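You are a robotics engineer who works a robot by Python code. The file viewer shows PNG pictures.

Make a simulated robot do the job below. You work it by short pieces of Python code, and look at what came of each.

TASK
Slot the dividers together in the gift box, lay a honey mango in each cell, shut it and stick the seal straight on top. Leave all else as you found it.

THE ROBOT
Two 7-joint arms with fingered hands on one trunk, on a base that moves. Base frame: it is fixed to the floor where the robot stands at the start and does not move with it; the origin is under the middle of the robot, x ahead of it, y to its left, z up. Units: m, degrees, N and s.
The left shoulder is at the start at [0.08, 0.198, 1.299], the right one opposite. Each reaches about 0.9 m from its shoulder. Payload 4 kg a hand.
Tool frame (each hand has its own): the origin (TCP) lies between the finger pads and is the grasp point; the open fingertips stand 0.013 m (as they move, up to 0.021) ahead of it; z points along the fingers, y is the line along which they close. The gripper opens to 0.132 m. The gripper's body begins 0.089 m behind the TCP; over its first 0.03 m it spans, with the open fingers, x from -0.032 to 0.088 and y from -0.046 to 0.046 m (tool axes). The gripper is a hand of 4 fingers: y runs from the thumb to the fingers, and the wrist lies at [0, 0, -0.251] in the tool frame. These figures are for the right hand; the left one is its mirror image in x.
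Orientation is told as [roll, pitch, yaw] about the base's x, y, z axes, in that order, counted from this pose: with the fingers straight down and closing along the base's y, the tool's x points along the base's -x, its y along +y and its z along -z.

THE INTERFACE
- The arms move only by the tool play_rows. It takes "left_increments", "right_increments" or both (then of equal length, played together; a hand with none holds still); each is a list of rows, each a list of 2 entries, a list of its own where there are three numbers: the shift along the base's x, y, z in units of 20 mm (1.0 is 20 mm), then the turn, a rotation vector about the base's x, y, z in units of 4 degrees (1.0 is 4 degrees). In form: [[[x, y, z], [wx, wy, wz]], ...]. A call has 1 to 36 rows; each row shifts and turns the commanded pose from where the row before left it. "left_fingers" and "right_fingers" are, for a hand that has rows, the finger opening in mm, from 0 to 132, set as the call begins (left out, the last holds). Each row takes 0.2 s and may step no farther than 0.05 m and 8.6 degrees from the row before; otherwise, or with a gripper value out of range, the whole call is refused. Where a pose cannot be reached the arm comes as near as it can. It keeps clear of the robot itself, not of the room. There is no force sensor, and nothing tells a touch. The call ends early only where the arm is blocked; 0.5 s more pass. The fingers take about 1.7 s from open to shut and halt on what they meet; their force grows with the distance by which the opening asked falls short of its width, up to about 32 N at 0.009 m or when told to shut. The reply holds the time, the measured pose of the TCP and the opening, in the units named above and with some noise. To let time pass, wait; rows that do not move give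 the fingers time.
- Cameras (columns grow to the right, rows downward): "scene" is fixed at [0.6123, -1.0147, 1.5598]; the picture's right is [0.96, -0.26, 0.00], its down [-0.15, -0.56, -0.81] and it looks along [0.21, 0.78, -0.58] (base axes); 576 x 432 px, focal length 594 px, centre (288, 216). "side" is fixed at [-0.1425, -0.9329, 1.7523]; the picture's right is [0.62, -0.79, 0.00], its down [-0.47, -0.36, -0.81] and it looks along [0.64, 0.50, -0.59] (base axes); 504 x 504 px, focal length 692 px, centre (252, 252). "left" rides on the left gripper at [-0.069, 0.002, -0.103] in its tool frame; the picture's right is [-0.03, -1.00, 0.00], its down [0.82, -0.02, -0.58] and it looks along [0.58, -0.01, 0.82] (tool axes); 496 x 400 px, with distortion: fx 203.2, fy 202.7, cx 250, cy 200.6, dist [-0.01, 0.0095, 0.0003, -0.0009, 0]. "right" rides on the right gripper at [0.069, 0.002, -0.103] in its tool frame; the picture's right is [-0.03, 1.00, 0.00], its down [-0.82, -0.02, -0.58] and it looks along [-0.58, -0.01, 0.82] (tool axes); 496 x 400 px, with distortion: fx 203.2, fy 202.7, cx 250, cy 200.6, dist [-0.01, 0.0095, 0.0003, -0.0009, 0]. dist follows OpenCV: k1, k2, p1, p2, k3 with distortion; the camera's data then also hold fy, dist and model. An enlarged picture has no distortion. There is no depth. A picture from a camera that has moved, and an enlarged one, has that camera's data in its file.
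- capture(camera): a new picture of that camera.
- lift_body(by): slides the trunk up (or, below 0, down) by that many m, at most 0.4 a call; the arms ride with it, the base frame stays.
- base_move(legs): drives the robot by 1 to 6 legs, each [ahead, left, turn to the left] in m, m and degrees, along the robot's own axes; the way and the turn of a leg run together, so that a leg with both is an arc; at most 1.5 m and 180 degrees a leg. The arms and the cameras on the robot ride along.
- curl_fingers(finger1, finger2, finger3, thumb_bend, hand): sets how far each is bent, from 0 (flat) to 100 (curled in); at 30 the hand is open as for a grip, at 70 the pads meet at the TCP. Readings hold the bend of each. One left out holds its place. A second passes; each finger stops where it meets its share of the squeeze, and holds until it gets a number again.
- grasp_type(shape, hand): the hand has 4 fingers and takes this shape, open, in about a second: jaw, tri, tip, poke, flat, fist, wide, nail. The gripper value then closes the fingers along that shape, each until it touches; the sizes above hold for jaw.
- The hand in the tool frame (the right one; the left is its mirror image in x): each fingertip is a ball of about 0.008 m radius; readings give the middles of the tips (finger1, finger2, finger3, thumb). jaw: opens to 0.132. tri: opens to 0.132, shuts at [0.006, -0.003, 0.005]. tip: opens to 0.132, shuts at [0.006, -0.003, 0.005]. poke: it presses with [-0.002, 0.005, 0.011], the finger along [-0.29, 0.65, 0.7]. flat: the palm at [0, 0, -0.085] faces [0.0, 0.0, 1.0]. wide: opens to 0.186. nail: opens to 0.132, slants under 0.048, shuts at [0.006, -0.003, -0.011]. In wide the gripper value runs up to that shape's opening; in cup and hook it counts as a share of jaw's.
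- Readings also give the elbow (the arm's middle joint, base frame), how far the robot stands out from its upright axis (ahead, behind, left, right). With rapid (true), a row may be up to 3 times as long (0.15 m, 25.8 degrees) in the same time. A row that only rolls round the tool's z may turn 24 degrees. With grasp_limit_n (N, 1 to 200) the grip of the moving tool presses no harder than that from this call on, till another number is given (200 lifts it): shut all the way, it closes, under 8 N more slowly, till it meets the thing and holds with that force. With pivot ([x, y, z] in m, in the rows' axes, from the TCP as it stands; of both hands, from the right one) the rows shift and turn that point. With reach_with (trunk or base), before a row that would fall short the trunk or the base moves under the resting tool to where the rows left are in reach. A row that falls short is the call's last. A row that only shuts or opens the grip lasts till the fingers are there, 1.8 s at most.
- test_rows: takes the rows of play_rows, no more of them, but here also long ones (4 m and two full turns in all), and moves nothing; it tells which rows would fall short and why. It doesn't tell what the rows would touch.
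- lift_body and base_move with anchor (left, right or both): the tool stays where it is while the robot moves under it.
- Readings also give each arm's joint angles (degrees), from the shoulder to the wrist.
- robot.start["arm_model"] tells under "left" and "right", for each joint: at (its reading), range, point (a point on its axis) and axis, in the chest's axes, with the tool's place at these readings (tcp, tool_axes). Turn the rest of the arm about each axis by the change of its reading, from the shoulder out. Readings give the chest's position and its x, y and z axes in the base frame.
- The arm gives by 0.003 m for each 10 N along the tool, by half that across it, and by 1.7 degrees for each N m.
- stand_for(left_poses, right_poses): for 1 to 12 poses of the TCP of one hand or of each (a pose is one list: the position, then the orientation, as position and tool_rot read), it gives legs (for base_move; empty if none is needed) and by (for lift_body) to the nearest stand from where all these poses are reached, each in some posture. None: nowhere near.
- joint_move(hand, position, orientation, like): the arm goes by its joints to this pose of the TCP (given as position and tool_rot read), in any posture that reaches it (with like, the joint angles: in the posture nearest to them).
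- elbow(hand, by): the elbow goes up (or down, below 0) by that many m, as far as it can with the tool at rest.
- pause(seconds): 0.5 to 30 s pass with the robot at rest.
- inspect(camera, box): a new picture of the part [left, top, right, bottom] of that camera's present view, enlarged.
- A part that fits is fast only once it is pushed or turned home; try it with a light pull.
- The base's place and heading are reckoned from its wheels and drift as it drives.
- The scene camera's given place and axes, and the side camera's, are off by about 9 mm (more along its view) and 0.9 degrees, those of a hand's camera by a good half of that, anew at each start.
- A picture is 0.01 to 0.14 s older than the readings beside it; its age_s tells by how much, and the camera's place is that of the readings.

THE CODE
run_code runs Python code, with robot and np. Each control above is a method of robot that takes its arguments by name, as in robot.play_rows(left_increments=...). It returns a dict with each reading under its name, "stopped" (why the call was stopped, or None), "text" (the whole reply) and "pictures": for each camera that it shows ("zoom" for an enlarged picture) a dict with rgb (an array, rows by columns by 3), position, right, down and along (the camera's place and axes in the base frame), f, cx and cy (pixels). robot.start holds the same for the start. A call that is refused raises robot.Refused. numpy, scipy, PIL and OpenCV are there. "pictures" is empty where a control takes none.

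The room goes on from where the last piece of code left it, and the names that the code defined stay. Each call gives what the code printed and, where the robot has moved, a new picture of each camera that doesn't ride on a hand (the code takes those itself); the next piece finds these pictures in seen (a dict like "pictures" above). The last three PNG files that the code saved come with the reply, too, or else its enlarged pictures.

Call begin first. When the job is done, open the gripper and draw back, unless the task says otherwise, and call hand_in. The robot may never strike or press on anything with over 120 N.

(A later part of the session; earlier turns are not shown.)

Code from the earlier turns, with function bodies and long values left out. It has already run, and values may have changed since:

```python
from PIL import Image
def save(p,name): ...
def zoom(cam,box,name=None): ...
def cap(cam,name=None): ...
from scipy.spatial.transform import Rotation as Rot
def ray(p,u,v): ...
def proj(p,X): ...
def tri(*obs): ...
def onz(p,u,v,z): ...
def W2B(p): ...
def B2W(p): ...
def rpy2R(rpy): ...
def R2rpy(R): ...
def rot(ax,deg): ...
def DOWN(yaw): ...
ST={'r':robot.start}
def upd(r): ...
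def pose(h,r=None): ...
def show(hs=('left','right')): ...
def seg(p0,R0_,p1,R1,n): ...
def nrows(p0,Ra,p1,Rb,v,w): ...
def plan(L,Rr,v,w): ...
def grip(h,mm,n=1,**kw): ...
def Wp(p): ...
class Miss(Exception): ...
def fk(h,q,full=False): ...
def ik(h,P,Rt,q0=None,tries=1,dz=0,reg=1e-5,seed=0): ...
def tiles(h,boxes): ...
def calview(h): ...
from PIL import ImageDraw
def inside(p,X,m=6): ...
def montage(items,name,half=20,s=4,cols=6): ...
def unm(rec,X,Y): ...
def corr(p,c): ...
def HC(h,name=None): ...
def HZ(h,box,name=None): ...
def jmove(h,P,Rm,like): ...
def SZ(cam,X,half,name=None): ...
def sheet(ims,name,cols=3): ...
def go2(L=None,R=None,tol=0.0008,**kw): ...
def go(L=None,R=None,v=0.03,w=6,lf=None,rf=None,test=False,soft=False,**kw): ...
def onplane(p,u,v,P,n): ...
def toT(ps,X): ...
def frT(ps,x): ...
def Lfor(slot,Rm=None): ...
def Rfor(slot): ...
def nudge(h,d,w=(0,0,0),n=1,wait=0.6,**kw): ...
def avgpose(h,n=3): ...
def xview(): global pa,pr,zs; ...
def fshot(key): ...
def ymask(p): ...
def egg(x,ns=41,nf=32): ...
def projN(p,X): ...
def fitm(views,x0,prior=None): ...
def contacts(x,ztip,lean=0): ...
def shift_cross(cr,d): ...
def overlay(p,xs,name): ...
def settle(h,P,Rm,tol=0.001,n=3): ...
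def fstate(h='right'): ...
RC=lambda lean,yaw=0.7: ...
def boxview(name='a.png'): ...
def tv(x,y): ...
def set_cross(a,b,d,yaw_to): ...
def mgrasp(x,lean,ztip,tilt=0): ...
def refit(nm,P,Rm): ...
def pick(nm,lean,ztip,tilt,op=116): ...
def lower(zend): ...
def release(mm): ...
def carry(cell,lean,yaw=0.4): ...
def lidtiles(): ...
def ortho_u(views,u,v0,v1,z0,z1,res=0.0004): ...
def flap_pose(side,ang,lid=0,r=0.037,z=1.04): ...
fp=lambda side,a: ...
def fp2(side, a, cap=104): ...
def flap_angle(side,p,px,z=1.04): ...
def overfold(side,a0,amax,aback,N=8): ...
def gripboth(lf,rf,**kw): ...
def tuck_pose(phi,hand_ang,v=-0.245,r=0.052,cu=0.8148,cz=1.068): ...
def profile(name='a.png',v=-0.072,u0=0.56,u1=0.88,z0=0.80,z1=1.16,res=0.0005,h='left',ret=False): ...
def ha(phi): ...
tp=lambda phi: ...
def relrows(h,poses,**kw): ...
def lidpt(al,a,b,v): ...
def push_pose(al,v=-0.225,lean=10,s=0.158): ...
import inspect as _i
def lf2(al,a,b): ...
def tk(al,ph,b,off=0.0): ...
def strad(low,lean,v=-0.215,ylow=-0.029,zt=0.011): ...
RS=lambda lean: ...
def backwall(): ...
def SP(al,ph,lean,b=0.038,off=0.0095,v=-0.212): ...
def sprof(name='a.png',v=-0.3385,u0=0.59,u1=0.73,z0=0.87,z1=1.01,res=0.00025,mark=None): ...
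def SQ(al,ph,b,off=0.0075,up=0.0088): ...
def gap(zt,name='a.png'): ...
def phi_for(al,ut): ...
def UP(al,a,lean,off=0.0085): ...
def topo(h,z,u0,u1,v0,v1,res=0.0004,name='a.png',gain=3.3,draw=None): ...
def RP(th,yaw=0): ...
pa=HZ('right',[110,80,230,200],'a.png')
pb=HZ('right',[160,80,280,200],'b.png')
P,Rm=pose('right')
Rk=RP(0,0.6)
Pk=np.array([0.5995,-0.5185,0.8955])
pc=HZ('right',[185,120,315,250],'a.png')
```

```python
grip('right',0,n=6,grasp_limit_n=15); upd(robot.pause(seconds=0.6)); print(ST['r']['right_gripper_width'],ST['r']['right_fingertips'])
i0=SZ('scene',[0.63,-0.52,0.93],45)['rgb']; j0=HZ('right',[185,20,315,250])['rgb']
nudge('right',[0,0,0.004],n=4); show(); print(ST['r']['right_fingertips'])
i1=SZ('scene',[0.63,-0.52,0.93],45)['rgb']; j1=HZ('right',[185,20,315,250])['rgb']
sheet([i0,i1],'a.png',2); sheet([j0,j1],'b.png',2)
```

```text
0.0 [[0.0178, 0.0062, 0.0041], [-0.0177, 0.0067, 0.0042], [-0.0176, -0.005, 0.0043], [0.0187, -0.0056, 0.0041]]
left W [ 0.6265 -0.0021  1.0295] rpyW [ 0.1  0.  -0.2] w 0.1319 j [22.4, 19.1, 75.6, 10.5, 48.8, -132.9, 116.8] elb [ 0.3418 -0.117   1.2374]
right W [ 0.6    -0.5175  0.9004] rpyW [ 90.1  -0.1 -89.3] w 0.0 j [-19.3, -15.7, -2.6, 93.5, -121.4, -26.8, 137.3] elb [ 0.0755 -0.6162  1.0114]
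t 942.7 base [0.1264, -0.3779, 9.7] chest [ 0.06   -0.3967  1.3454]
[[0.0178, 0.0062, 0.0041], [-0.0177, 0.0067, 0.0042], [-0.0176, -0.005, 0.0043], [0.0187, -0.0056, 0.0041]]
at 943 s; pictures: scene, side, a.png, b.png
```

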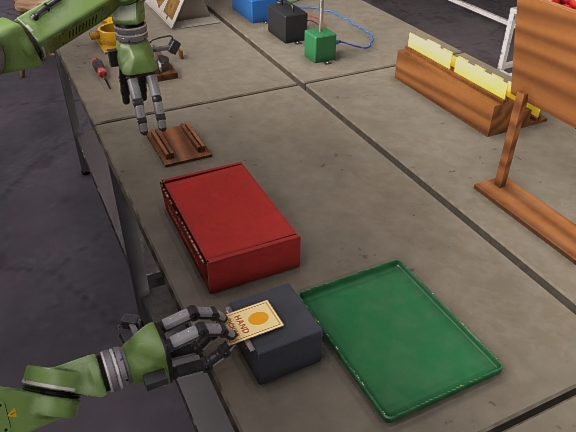

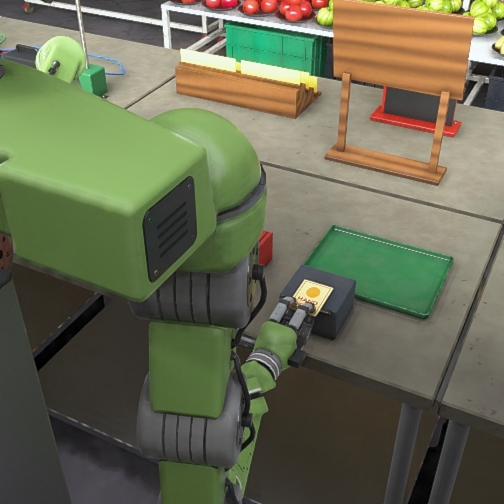

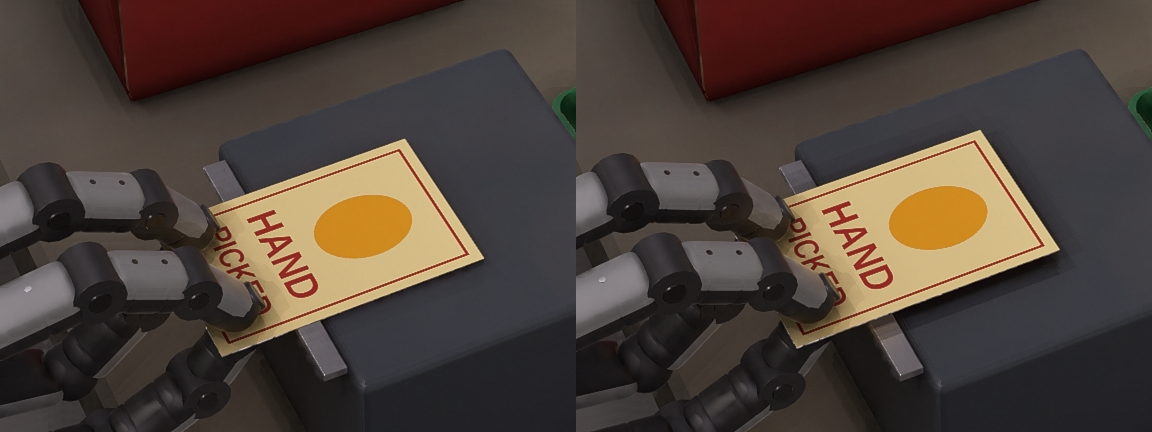

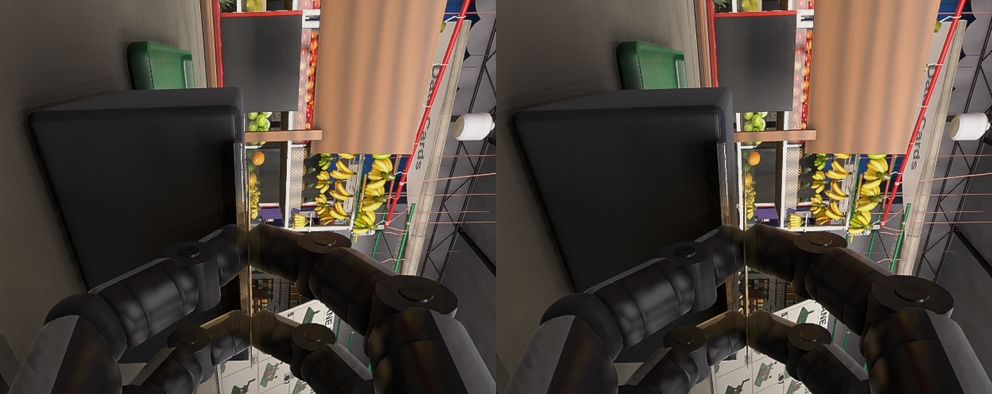

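```python
go(R=[([0.60,-0.5175,0.93],Rk),([0.60,-0.49,0.99],Rk)],v=0.015); show()
cz=B2W(ST['r']['chest position'])[2]
for du,dv in ((0.05,0.10),(0.07,0.13),(0.05,0.16),(0.03,0.16),(0.07,0.20)):
  for Z in (1.345,1.40):
    q,e=ik('right',np.array([0.683-du,-0.208-dv,0.965]),RP(0),dz=Z-cz); q1,e1=ik('right',np.array([0.63-du,-0.208-dv,0.965]),RP(0),dz=Z-cz)
    q2,e2=ik('left',np.array([0.73-du,-0.208-dv,0.90]),DOWN(0),dz=Z-cz); print(du,dv,Z,q.round(0),round(e,4),q1.round(0),'|',q2.round(0),round(e2,4))
```

```text
left W [ 0.6265 -0.0021  1.0294] rpyW [ 0.1  0.  -0.2] w 0.1319 j [22.4, 19.1, 75.6, 10.5, 48.8, -132.9, 116.8] elb [ 0.3418 -0.117   1.2374]
right W [ 0.6008 -0.4896  0.9883] rpyW [ 90.    0.3 -89.2] w 0.0 j [-25.9, -25.1, 12.8, 102.9, -81.7, -28.5, 96.4] elb [ 0.0725 -0.6257  1.0224]
t 944.6 base [0.1264, -0.3779, 9.7] chest [ 0.0599 -0.3966  1.3454]
0.05 0.1 1.345 [-50.   3.   7.  76. -77. -58. 110.] 0.0 [-57.  -4.   9.  82. -74. -66. 111.] | [ -11.   27.   51.   11.   34. -108.  136.] 0.0
0.05 0.1 1.4 [-50.   9.   1.  66. -86. -59. 124.] 0.0 [-57.   2.   3.  72. -80. -67. 124.] | [-11.  30.  40.  12.  30. -98. 131.] 0.0
0.07 0.13 1.345 [-49.  -4.   9.  83. -77. -57. 108.] 0.0 [-57. -11.  10.  88. -73. -66. 110.] | [ -14.   22.   57.   11.   35. -109.  140.] 0.0
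0.07 0.13 1.4 [-49.   1.   3.  73. -85. -58. 122.] 0.0 [-57.  -5.   5.  79. -80. -67. 123.] | [ -14.   25.   46.   12.   31. -100.  136.] 0.0
0.05 0.16 1.345 [-43.  -6.  10.  84. -79. -50. 106.] 0.0 [-50. -12.  10.  90. -76. -58. 108.] | [ -17.   33.   44.   10.   33. -106.  141.] 0.0
0.05 0.16 1.4 [-43.  -0.   3.  75. -90. -51. 122.] 0.0 [-50.  -7.   4.  81. -84. -59. 122.] | [-17.  37.  31.  11.  29. -96. 136.] 0.0
0.03 0.16 1.345 [-41.  -3.   9.  82. -81. -47. 106.] 0.0 [-47. -10.  10.  88. -77. -55. 107.] | [ -16.   42.   33.   10.   32. -103.  139.] 0.0
0.03 0.16 1.4 [-41.   3.   3.  72. -92. -49. 122.] 0.0 [-47.  -5.   4.  79. -86. -56. 121.] | [-16.  49.  15.  13.  28. -93. 134.] 0.0
0.07 0.2 1.345 [-40. -13.  10.  91. -80. -46. 105.] 0.0 [-48. -20.  10.  97. -78. -55. 108.] | [ -21.   31.   47.    9.   33. -106.  145.] 0.0
0.07 0.2 1.4 [-40.  -8.   5.  82. -92. -48. 121.] 0.0 [-48. -15.   5.  87. -86. -57. 122.] | [-21.  35.  35.  11.  29. -97. 141.] 0.0
at 945 s; pictures: scene, side
```

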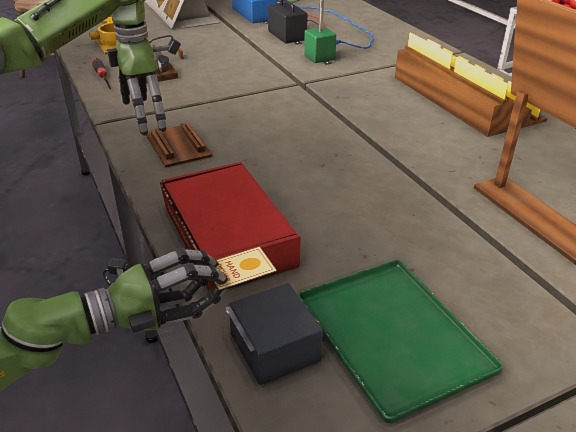

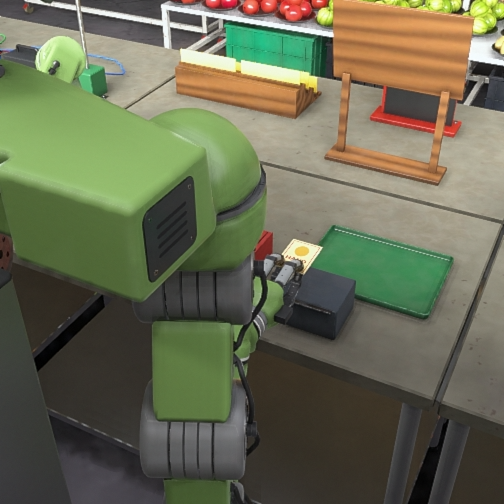

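```python
r=upd(robot.lift_body(by=0.03)); r=upd(robot.base_move(legs=[[0.05,0.16,0]])); print(r['stopped']); show()
go(R=[([0.66,-0.28,1.0],RP(0)),([0.683,-0.208,0.965],RP(0)),([0.63,-0.208,0.965],RP(0)),([0.60,-0.30,1.0],RP(0))],test=True)
go(L=[([0.70,-0.05,1.05],DOWN(0)),([0.73,-0.208,1.05],DOWN(0)),([0.73,-0.208,0.90],DOWN(0))],test=True)
```

```text
None
left W [0.6783 0.1586 1.0575] rpyW [ 0.   0.1 -0.3] w 0.1319 j [22.5, 19.4, 75.9, 10.1, 49.1, -133.3, 117.0] elb [0.3918 0.0443 1.2643]
right W [ 0.6524 -0.3284  1.0182] rpyW [ 90.    0.2 -89.3] w 0.0 j [-25.9, -25.3, 13.3, 103.1, -80.9, -28.5, 95.4] elb [ 0.119  -0.4636  1.0491]
t 947.7 base [0.1473, -0.2108, 9.9] chest [ 0.1111 -0.2313  1.3723]
every row is in reach
every row is in reach
at 948 s; pictures: scene, side
```

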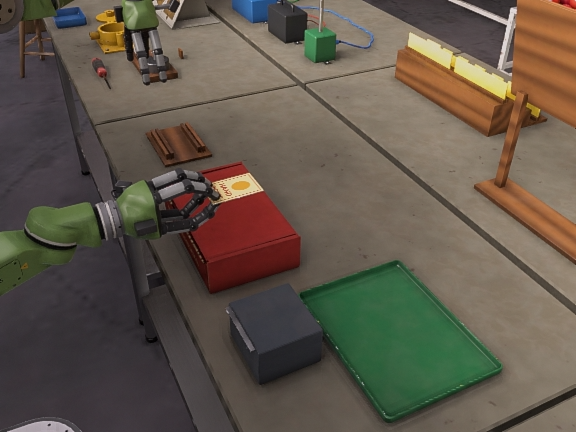

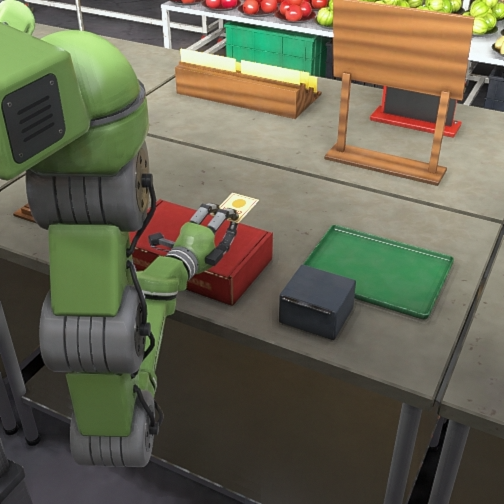

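```python
go(R=([0.62,-0.42,1.0],RP(0)))
go(L=[([0.70,-0.05,1.04],DOWN(0)),([0.73,-0.208,1.01],DOWN(0))],lf=76); upd(robot.pause(seconds=1)); show()
HC('left','b.png'); o,us,vs=topo('left',0.894,0.61,0.83,-0.37,-0.04); print(ST['r']['left_fingertips'])
```

```text
left W [ 0.7319 -0.2086  1.0088] rpyW [ 0.1 -0.1 -0.3] w 0.0766 j [-16.9, 31.8, 54.5, 12.7, 42.3, -122.7, 149.7] elb [ 0.4357 -0.1147  1.2513]
right W [ 0.6191 -0.4216  0.9986] rpyW [ 90.3   0.1 -90. ] w 0.0 j [-4.4, -23.8, -6.9, 117.6, -130.2, -6.0, 133.4] elb [ 0.0642 -0.4419  1.0505]
t 952.9 base [0.1473, -0.2109, 9.9] chest [ 0.1109 -0.2366  1.3686]
[[-0.0183, 0.0461, 0.0056], [0.0182, 0.0463, 0.0044], [0.0185, -0.0456, 0.0055], [-0.0173, -0.0468, 0.0057]]
at 953 s; pictures: scene, side, b.png, a.png
```

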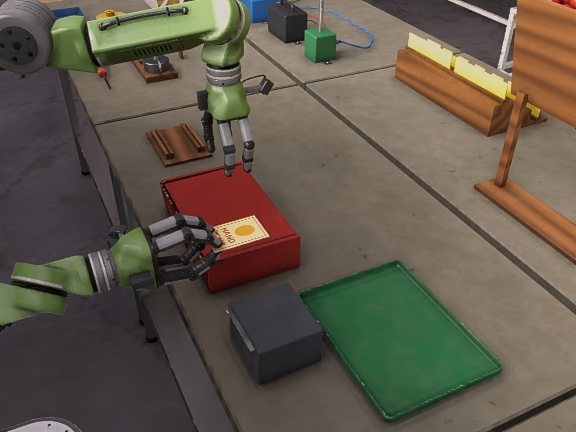

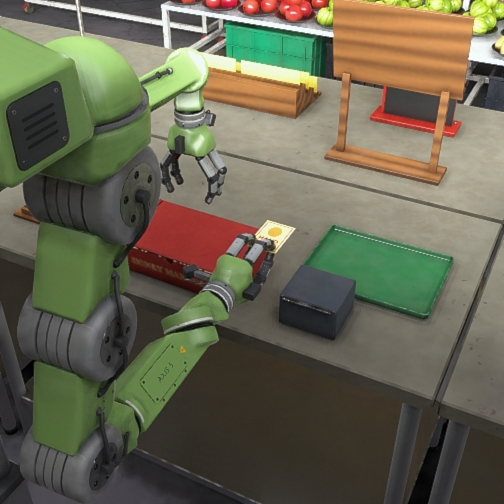

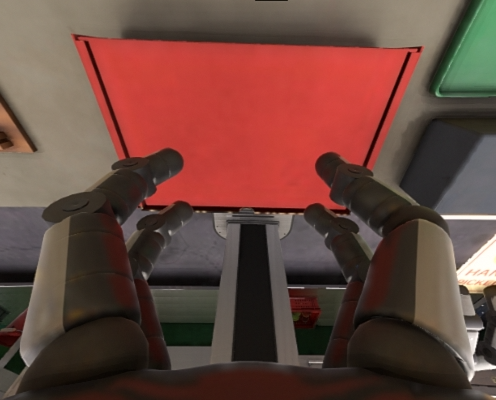

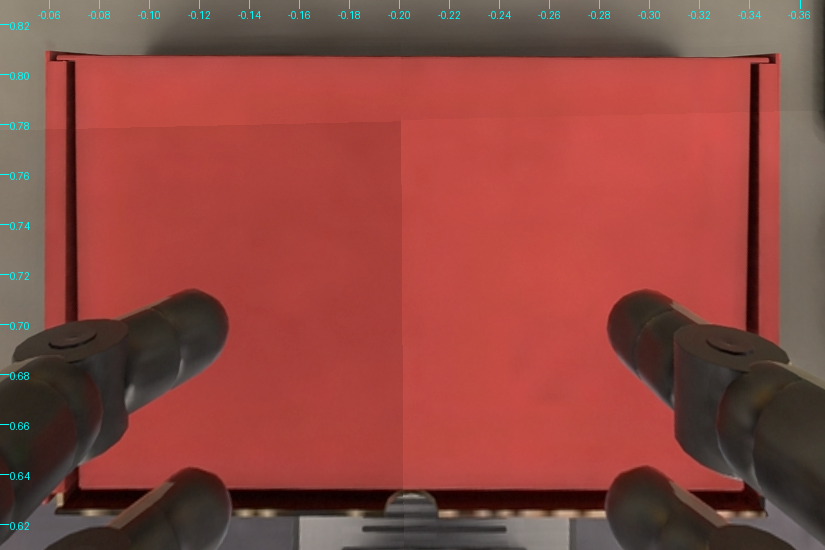

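```python
go(L=([0.73,-0.205,1.03],DOWN(-0.25)))
go(R=[([0.63,-0.34,0.985],RP(0)),([0.635,-0.205,0.97],RP(0)),([0.6815,-0.205,0.965],RP(0,-0.2))],v=0.02)
print(settle('right',np.array([0.6815,-0.205,0.965]),RP(0,-0.2)))
go(L=([0.728,-0.205,1.0],DOWN(-0.25)),v=0.01); upd(robot.pause(seconds=1)); show()
HC('left','b.png'); o,us,vs=topo('left',0.965,0.66,0.78,-0.265,-0.145,res=0.0002,gain=2.8); HZ('right',[150,20,350,250],'c.png')
```

```text
[-0.0007 -0.0006 -0.002 ]
left W [ 0.7283 -0.2037  1.0022] rpyW [0.  0.1 0.3] w 0.0766 j [-16.6, 29.3, 52.9, 17.0, 42.7, -123.2, 150.2] elb [ 0.4331 -0.1132  1.2432]
right W [ 0.6804 -0.206   0.963 ] rpyW [ 89.9   0.2 -89.9] w 0.0 j [-44.0, -1.2, 1.6, 82.7, -83.9, -51.1, 113.8] elb [ 0.2139 -0.4112  1.0392]
t 964.0 base [0.1473, -0.2109, 9.9] chest [ 0.1116 -0.236   1.3735]
at 964 s; pictures: scene, side, b.png, a.png, c.png
```

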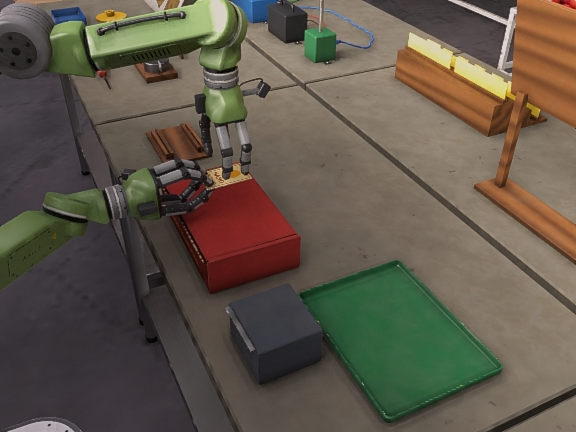

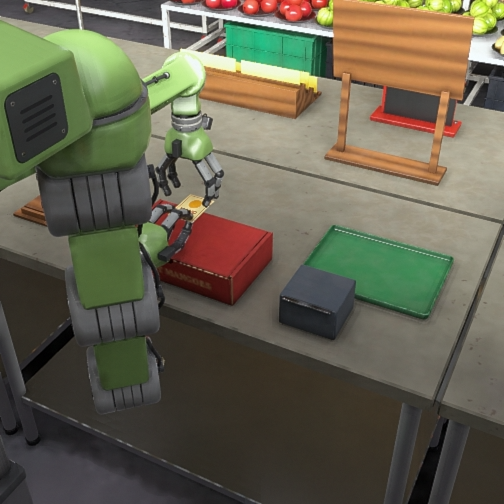

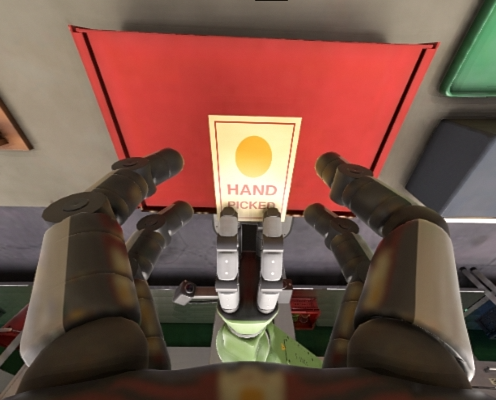

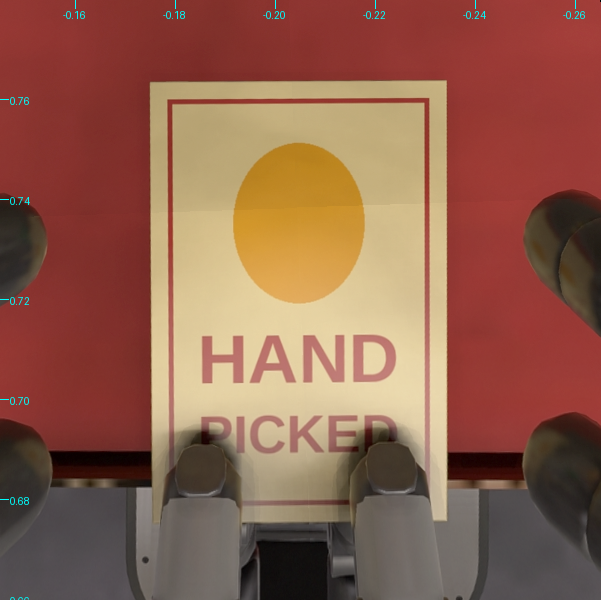

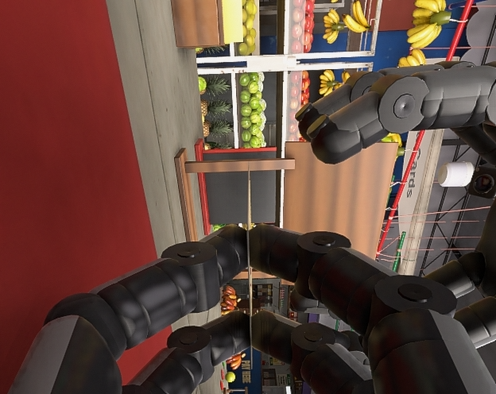

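```python
PL=np.array([0.724,-0.2048,0.970]); RL=DOWN(0.1)
go(L=[(PL+[0,0,0.012],RL),(PL+[0,0,0.002],RL)],v=0.006); print(settle('left',PL,RL,tol=0.0007))
grip('left',67,n=3); upd(robot.pause(seconds=0.6)); show(); print(ST['r']['left_fingertips'])
pl=HZ('left',[150,110,350,260],'a.png'); pr=HZ('right',[200,100,300,200],'b.png')
```

```text
[-0.0001  0.0003 -0.0001]
left W [ 0.724  -0.2045  0.9699] rpyW [ 0.1  0.1 -0.2] w 0.0668 j [-16.8, 28.1, 49.7, 18.3, 40.1, -118.7, 147.3] elb [ 0.4304 -0.1156  1.2236]
right W [ 0.6804 -0.206   0.9631] rpyW [ 89.9   0.2 -89.9] w 0.0 j [-44.0, -1.2, 1.6, 82.7, -83.9, -51.1, 113.8] elb [ 0.2139 -0.4112  1.0392]
t 969.1 base [0.1473, -0.2109, 9.9] chest [ 0.1116 -0.236   1.3735]
[[-0.018, 0.0404, 0.0051], [0.0179, 0.041, 0.0055], [0.0173, -0.0413, 0.0042], [-0.0181, -0.041, 0.0054]]
at 969 s; pictures: scene, side, a.png, b.png
```

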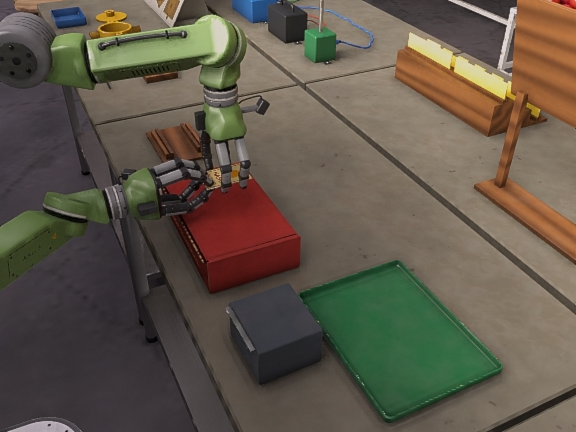

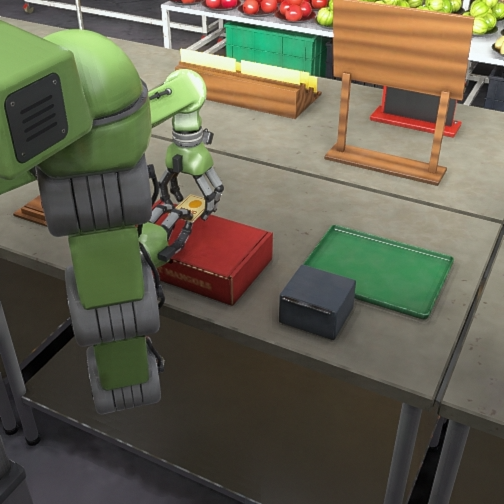

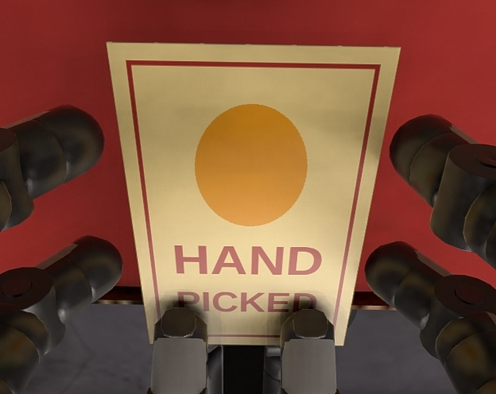

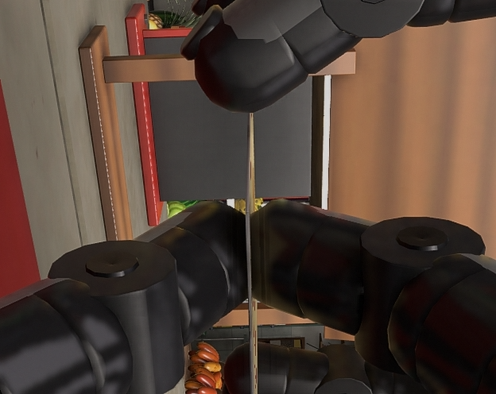

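```python
PL=np.array([0.724,-0.2052,0.9716]); print(settle('left',PL,RL,tol=0.0005,n=4))
pr0=HZ('right',[200,100,300,200])
grip('left',0,n=6,grasp_limit_n=3); upd(robot.pause(seconds=1.0)); show(); print(ST['r']['left_fingertips'])
pl=HZ('left',[150,110,350,260],'a.png'); pr=HZ('right',[200,100,300,200]); sheet([pr0['rgb'],pr['rgb']],'b.png',2)
```

```text
[-0.0004 -0.0004  0.0007]
left W [ 0.7256 -0.2056  0.9722] rpyW [ 0.1  0.1 -0.2] w 0.0526 j [-16.9, 28.2, 50.1, 18.1, 40.3, -119.0, 147.6] elb [ 0.4318 -0.1137  1.2254]
right W [ 0.6804 -0.206   0.9627] rpyW [ 89.8   0.3 -90. ] w 0.0 j [-44.0, -1.2, 1.6, 82.7, -83.8, -51.1, 113.7] elb [ 0.2139 -0.4112  1.0392]
t 977.2 base [0.1473, -0.2109, 9.9] chest [ 0.1116 -0.236   1.3735]
[[-0.0182, 0.0319, 0.0046], [0.0176, 0.0343, 0.0047], [0.0182, -0.0346, 0.0047], [-0.0179, -0.0332, 0.0034]]
at 978 s; pictures: scene, side, a.png, b.png
```

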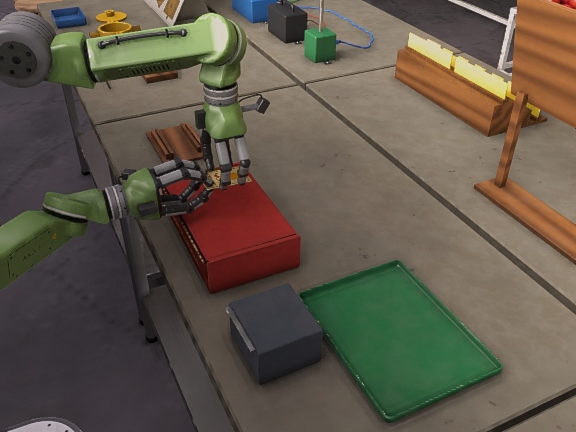

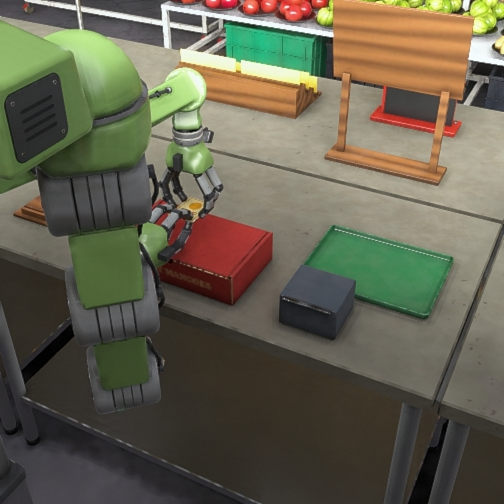

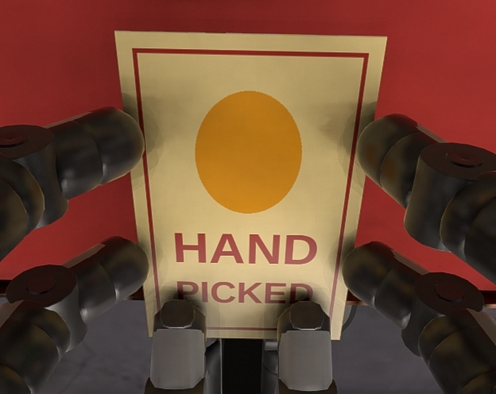

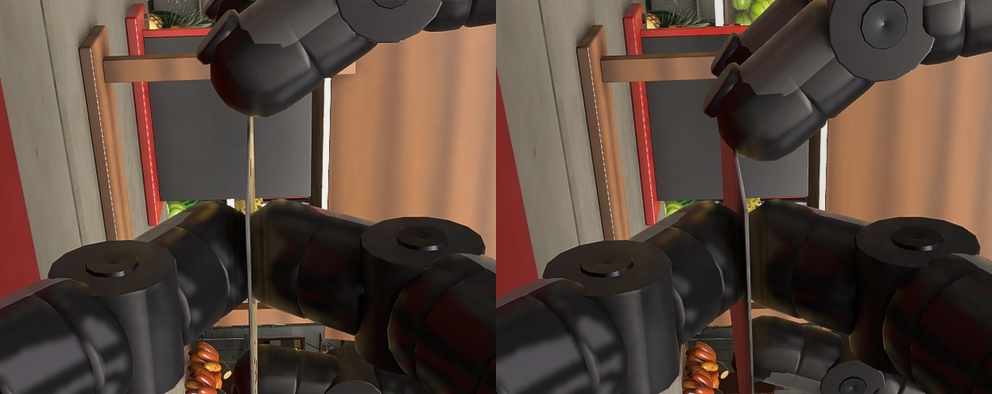

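```python
grip('left',67,n=4); upd(robot.pause(seconds=0.8)); show(); print(ST['r']['left_fingertips'],ST['r']['right_fingertips'])
pl=HZ('left',[150,110,350,260],'a.png'); pr=HZ('right',[200,100,300,200],'b.png'); pr2=HZ('right',[200,170,300,270],'c.png')
```

```text
left W [ 0.7238 -0.2061  0.9723] rpyW [ 0.1  0.1 -0.2] w 0.0667 j [-16.9, 28.2, 50.1, 18.1, 40.2, -119.0, 147.5] elb [ 0.4305 -0.1158  1.2302]
right W [ 0.6805 -0.2061  0.963 ] rpyW [ 90.    0.1 -89.9] w 0.0 j [-44.0, -1.2, 1.6, 82.7, -83.9, -51.1, 113.8] elb [ 0.2139 -0.4112  1.0392]
t 982.2 base [0.1473, -0.2109, 9.9] chest [ 0.1116 -0.236   1.3735]
[[-0.0176, 0.0408, 0.005], [0.0179, 0.042, 0.0057], [0.0177, -0.0413, 0.0053], [-0.0177, -0.041, 0.0054]] [[0.0184, 0.0058, 0.004], [-0.0184, 0.0063, 0.0037], [-0.0176, -0.005, 0.0043], [0.0187, -0.0056, 0.0041]]
at 982 s; pictures: scene, side, a.png, b.png, c.png
```

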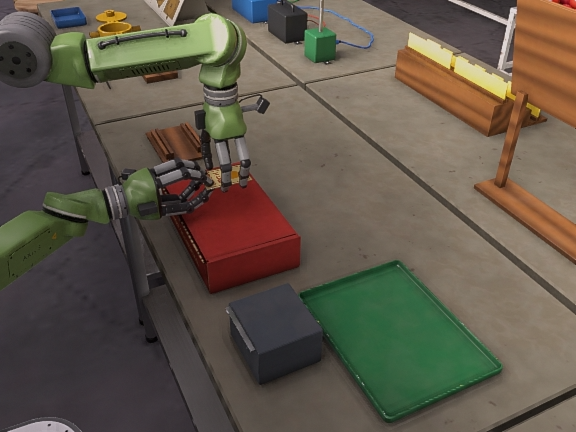

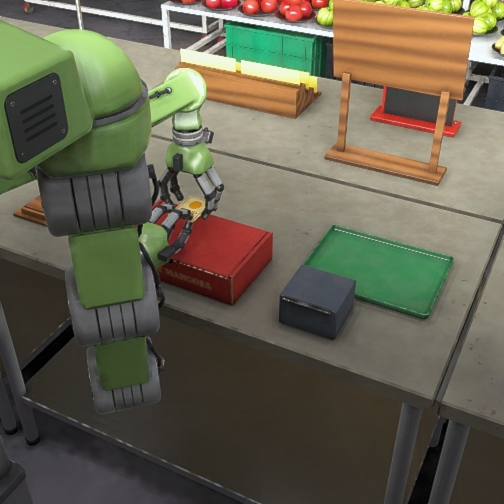

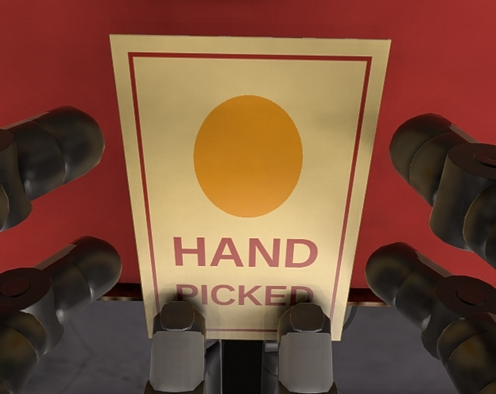

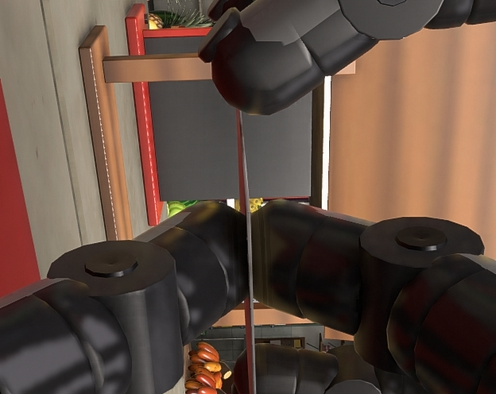

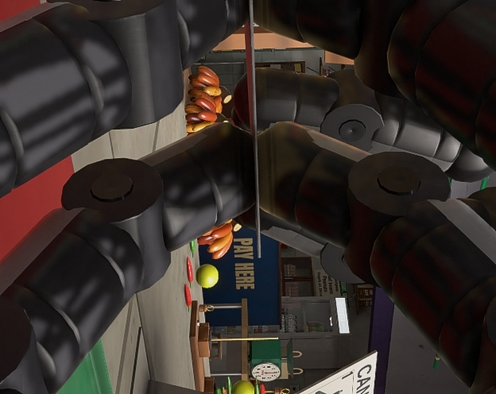

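```python
P,Rm=pose('right'); piv=P+Rm@np.array([0,0,0.004]); Rn=RP(-2.2,-0.1); Pn=piv-Rn@np.array([0,0,0.004])
nudge('right',Pn-P,Rot.from_matrix(Rn@Rm.T).as_rotvec(degrees=True),n=3,wait=0.8); show()
def rview(name='b.png',zs=0.9632):
    ims=[]
    for box in([215,105,285,175],[215,165,285,235]):
        p=HZ('right',box); im=Image.fromarray(np.clip(p['rgb'].astype(float)**0.7*5.5,0,255).astype(np.uint8)); d=ImageDraw.Draw(im)
        P,Rm=pose('left')
        for t in ST['r']['left_fingertips']:
            X=P+Rm@np.array(t); x,y=proj(p,X); rr=0.008*p['f']/((X-p['position'])@p['along']); d.ellipse([x-rr,y-rr,x+rr,y+rr],outline=(0,255,0)); d.ellipse([x-2,y-2,x+2,y+2],fill=(0,255,0))
        for u in (0.675,0.706,0.742,0.764):
            for v,col in((-0.175,(0,255,255)),(-0.235,(255,0,255))):
                x,y=proj(p,[u,v,zs]); d.ellipse([x-2,y-2,x+2,y+2],fill=col)
        ims.append(np.array(im))
    sheet(ims,name,2)
rview(); pl=HZ('left',[150,110,350,260],'a.png')
```

```text
left W [ 0.7239 -0.2062  0.9723] rpyW [ 0.1  0.1 -0.2] w 0.0667 j [-16.9, 28.2, 50.1, 18.1, 40.2, -119.0, 147.5] elb [ 0.4305 -0.1158  1.2302]
right W [ 0.6821 -0.2045  0.9645] rpyW [ 91.7  -0.1 -90.6] w 0.0 j [-44.3, 0.1, 0.5, 80.8, -87.3, -52.8, 117.8] elb [ 0.2154 -0.4091  1.0386]
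t 983.8 base [0.1473, -0.2109, 9.9] chest [ 0.1117 -0.236   1.3735]
at 984 s; pictures: scene, side, b.png, a.png
```

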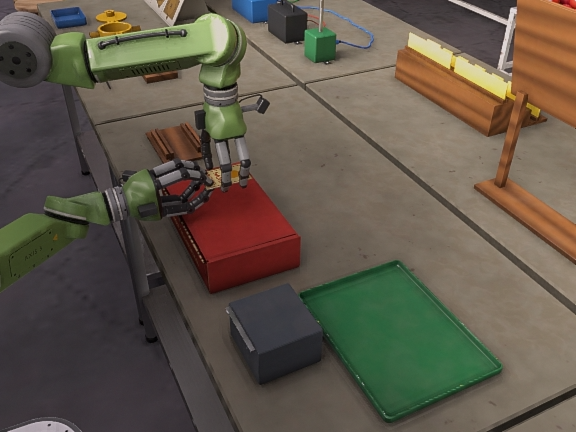

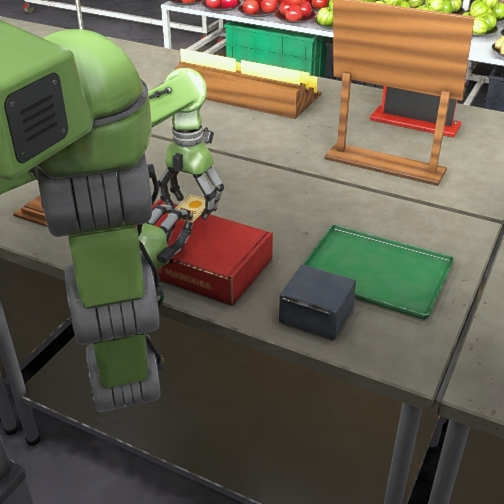

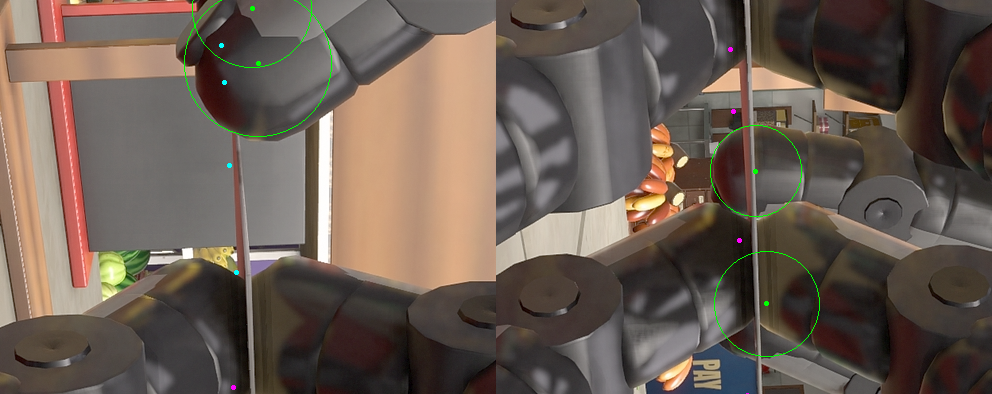

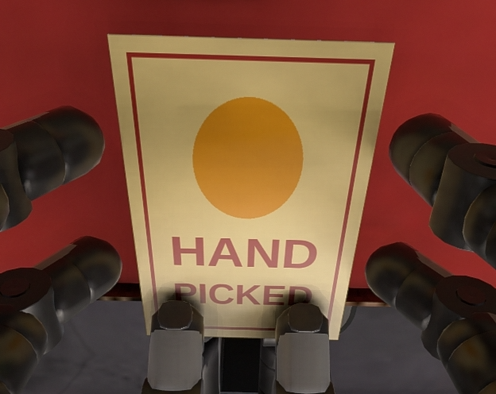

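```python
def sealfit(z,h='left',uc=0.72,vc=-0.205,name='a.png',ur=(0.70,0.76)):
    o,us,vs=topo(h,z,uc-0.06,uc+0.06,vc-0.06,vc+0.06,res=0.0002,gain=2.8,name=name)
    g=o.astype(float); m=(g[...,1]>0.6*g[...,0])&(g[...,1]>95)&(g[...,0]>120)&(g[...,0]>g[...,2]*1.15)
    # far edge
    pts=[]
    for j in range(len(vs)):
        if abs(vs[j]-vc)<0.024:
            i=np.argmax(m[:,j]&np.roll(m[:,j],-3)&np.roll(m[:,j],-6)); pts.append((vs[j],us[i]))
    pts=np.array(pts); k=np.polyfit(pts[:,0]-vc,pts[:,1],1); yaw_e=-np.degrees(np.arctan(k[0]))
    L=[];Rr=[]
    for i in range(len(us)):
        if ur[0]<us[i]<min(ur[1],k[1]-0.003):
            idx=np.where(m[i]&(abs(vs-vc)<0.036))[0]
            if len(idx)>50: L.append((us[i],vs[idx[0]])); Rr.append((us[i],vs[idx[-1]]))
    L=np.array(L);Rr=np.array(Rr); w=L[:,1]-Rr[:,1]; ok=w>np.percentile(w,80)-0.0006
    c=np.polyfit(L[ok,0]-uc,(L[ok,1]+Rr[ok,1])/2,1)
    print('far edge u %.4f yaw %.2f | centre v %.4f yaw %.2f width %.4f n %d'%(k[1],yaw_e,c[1],np.degrees(np.arctan(c[0])),np.median(w[ok]),ok.sum()))
    return k[1],c[1],yaw_e,np.degrees(np.arctan(c[0]))
PL=np.array([0.723,-0.2055,0.9668]); RL=DOWN(-0.6); print(settle('left',PL,RL,tol=0.0007,n=4)); show()
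sf=sealfit(0.9644); rview(zs=0.9644)
```

```text
[-0.0005  0.0001 -0.0004]
left W [ 0.7225 -0.2054  0.9664] rpyW [ 0.  -0.2 -0.8] w 0.0667 j [-16.9, 26.6, 50.6, 19.1, 39.8, -118.1, 146.6] elb [ 0.4251 -0.1134  1.2206]
right W [ 0.6821 -0.2045  0.9645] rpyW [ 91.7  -0.1 -90.6] w 0.0 j [-44.3, 0.1, 0.5, 80.8, -87.3, -52.8, 117.8] elb [ 0.2154 -0.4091  1.0386]
t 987.7 base [0.1473, -0.2109, 9.9] chest [ 0.1117 -0.236   1.3735]
far edge u 0.7650 yaw -0.00 | centre v -0.2048 yaw -0.13 width 0.0588 n 300
at 988 s; pictures: scene, side, a.png, b.png
```

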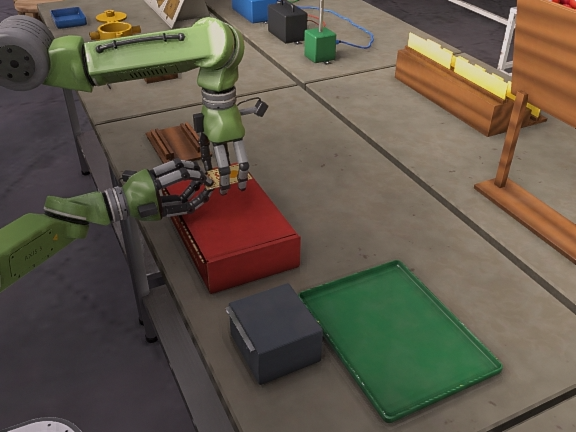

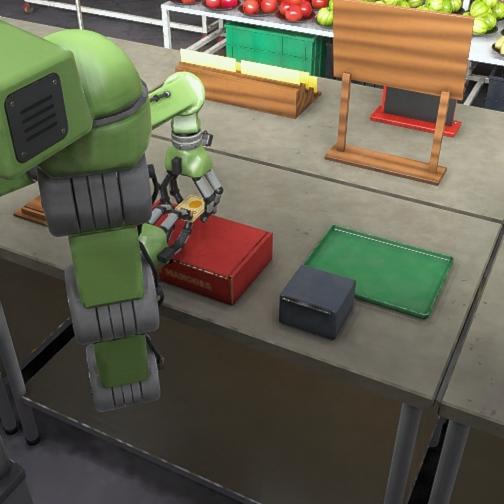

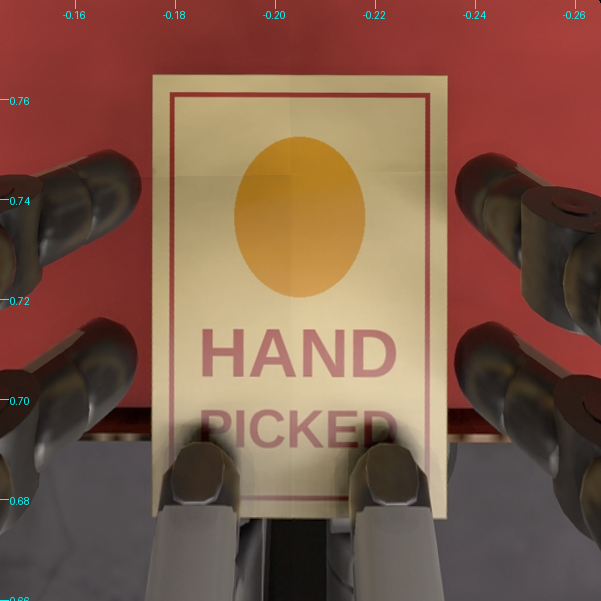

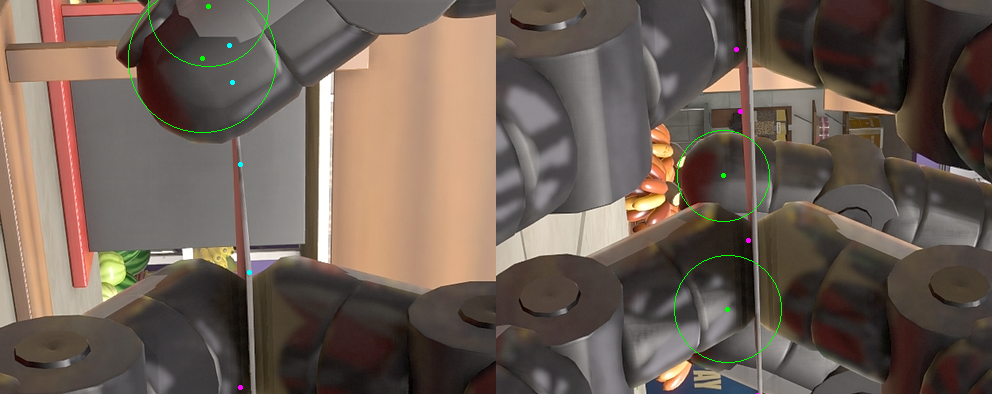

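```python
nudge('left',[0,0.0005,0],w=(0,0,0.5),n=1)
grip('left',57,n=6,grasp_limit_n=3); upd(robot.pause(seconds=1.0)); show(); print(ST['r']['left_fingertips'])
sf=sealfit(0.9644); rview(zs=0.9644)
```

```text
left W [ 0.7231 -0.2055  0.9666] rpyW [-0.1 -0.1 -0.2] w 0.0555 j [-16.9, 26.7, 50.5, 18.9, 39.8, -118.1, 147.0] elb [ 0.4263 -0.1151  1.2211]
right W [ 0.682  -0.2043  0.9647] rpyW [ 91.7  -0.2 -90.5] w 0.0 j [-44.3, 0.1, 0.5, 80.8, -87.4, -52.8, 117.8] elb [ 0.2154 -0.4091  1.0386]
t 991.7 base [0.1473, -0.2109, 9.9] chest [ 0.1116 -0.236   1.3735]
[[-0.018, 0.0347, 0.0063], [0.0176, 0.0369, 0.006], [0.0176, -0.0362, 0.0055], [-0.0181, -0.0356, 0.0059]]
far edge u 0.7632 yaw -0.00 | centre v -0.2044 yaw 0.01 width 0.0608 n 89
at 992 s; pictures: scene, side, a.png, b.png
```

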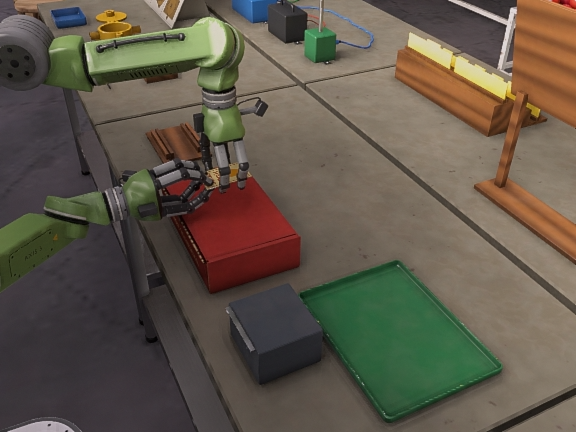

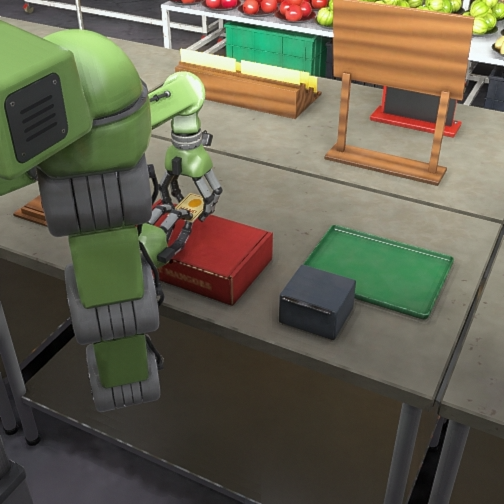

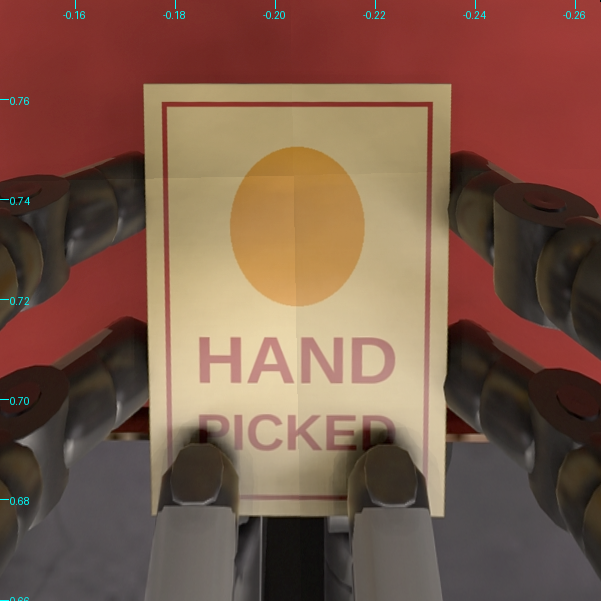

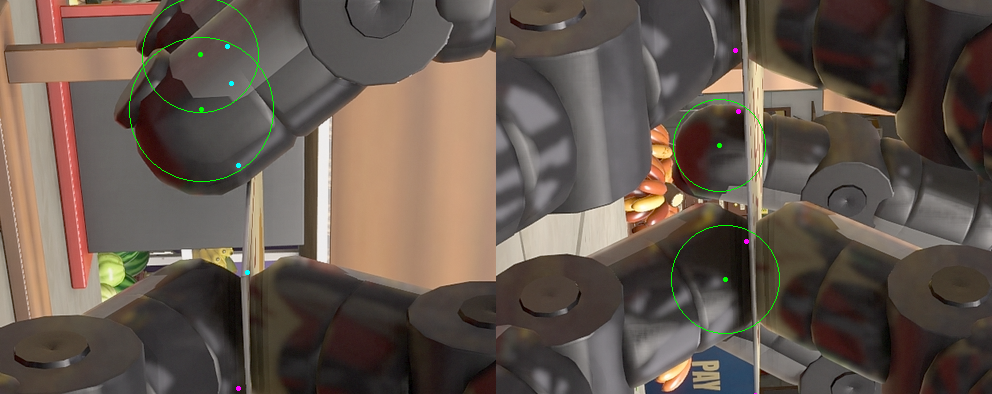

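```python
grip('right',20,n=3); rview('b.png',zs=0.9644); pl=HZ('left',[150,110,350,260],'a.png'); show(); print(ST['r']['left_fingertips'])
```

```text
left W [ 0.7232 -0.2054  0.9668] rpyW [-0.1 -0.1 -0.2] w 0.0562 j [-16.8, 26.7, 50.6, 18.9, 39.8, -118.1, 147.0] elb [ 0.4263 -0.1151  1.2211]
right W [ 0.682  -0.2045  0.9645] rpyW [ 91.7  -0.1 -90.6] w 0.0204 j [-44.3, 0.1, 0.5, 80.8, -87.3, -52.8, 117.8] elb [ 0.2154 -0.4091  1.0386]
t 993.3 base [0.1473, -0.2109, 9.9] chest [ 0.1116 -0.236   1.3735]
[[-0.0188, 0.0371, 0.005], [0.0188, 0.0354, 0.005], [0.0182, -0.0365, 0.0058], [-0.0177, -0.0358, 0.0048]]
at 993 s; pictures: scene, side, b.png, a.png
```

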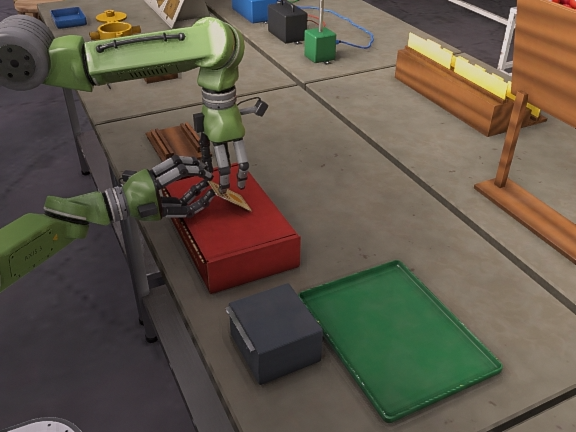

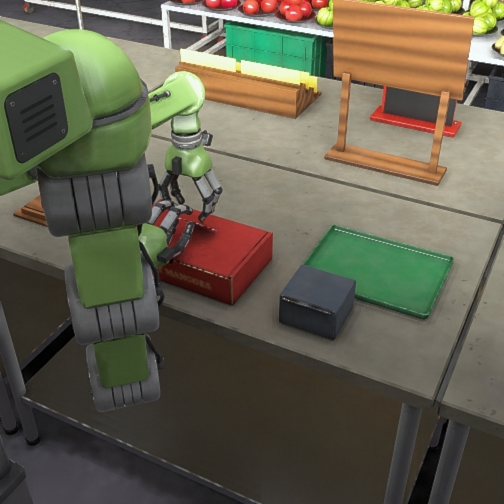

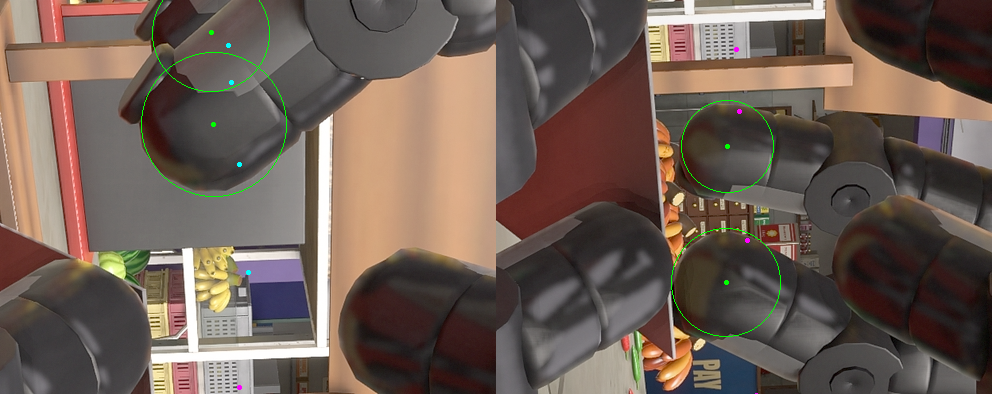

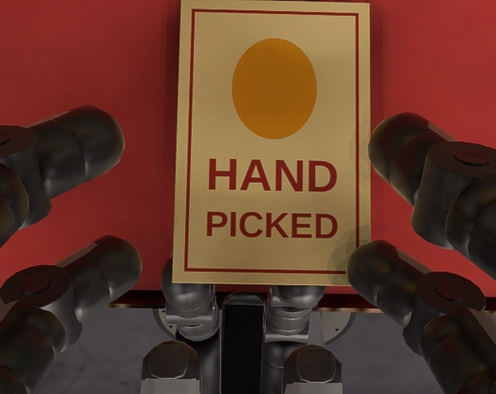

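```python
ps1=SZ('scene',[0.71,-0.21,0.94],45,'a.png'); pl=HZ('left',[170,80,350,240],'b.png'); pr=HZ('right',[120,80,280,240],'c.png'); show()
```

```text
left W [ 0.7232 -0.2054  0.9668] rpyW [-0.1 -0.1 -0.2] w 0.0562 j [-16.8, 26.7, 50.6, 18.9, 39.8, -118.1, 147.0] elb [ 0.4263 -0.1151  1.2211]
right W [ 0.682  -0.2045  0.9645] rpyW [ 91.7  -0.1 -90.6] w 0.0204 j [-44.3, 0.1, 0.5, 80.8, -87.3, -52.8, 117.8] elb [ 0.2154 -0.4091  1.0386]
t 993.3 base [0.1473, -0.2109, 9.9] chest [ 0.1116 -0.236   1.3735]
at 993 s; pictures: a.png, b.png, c.png
```

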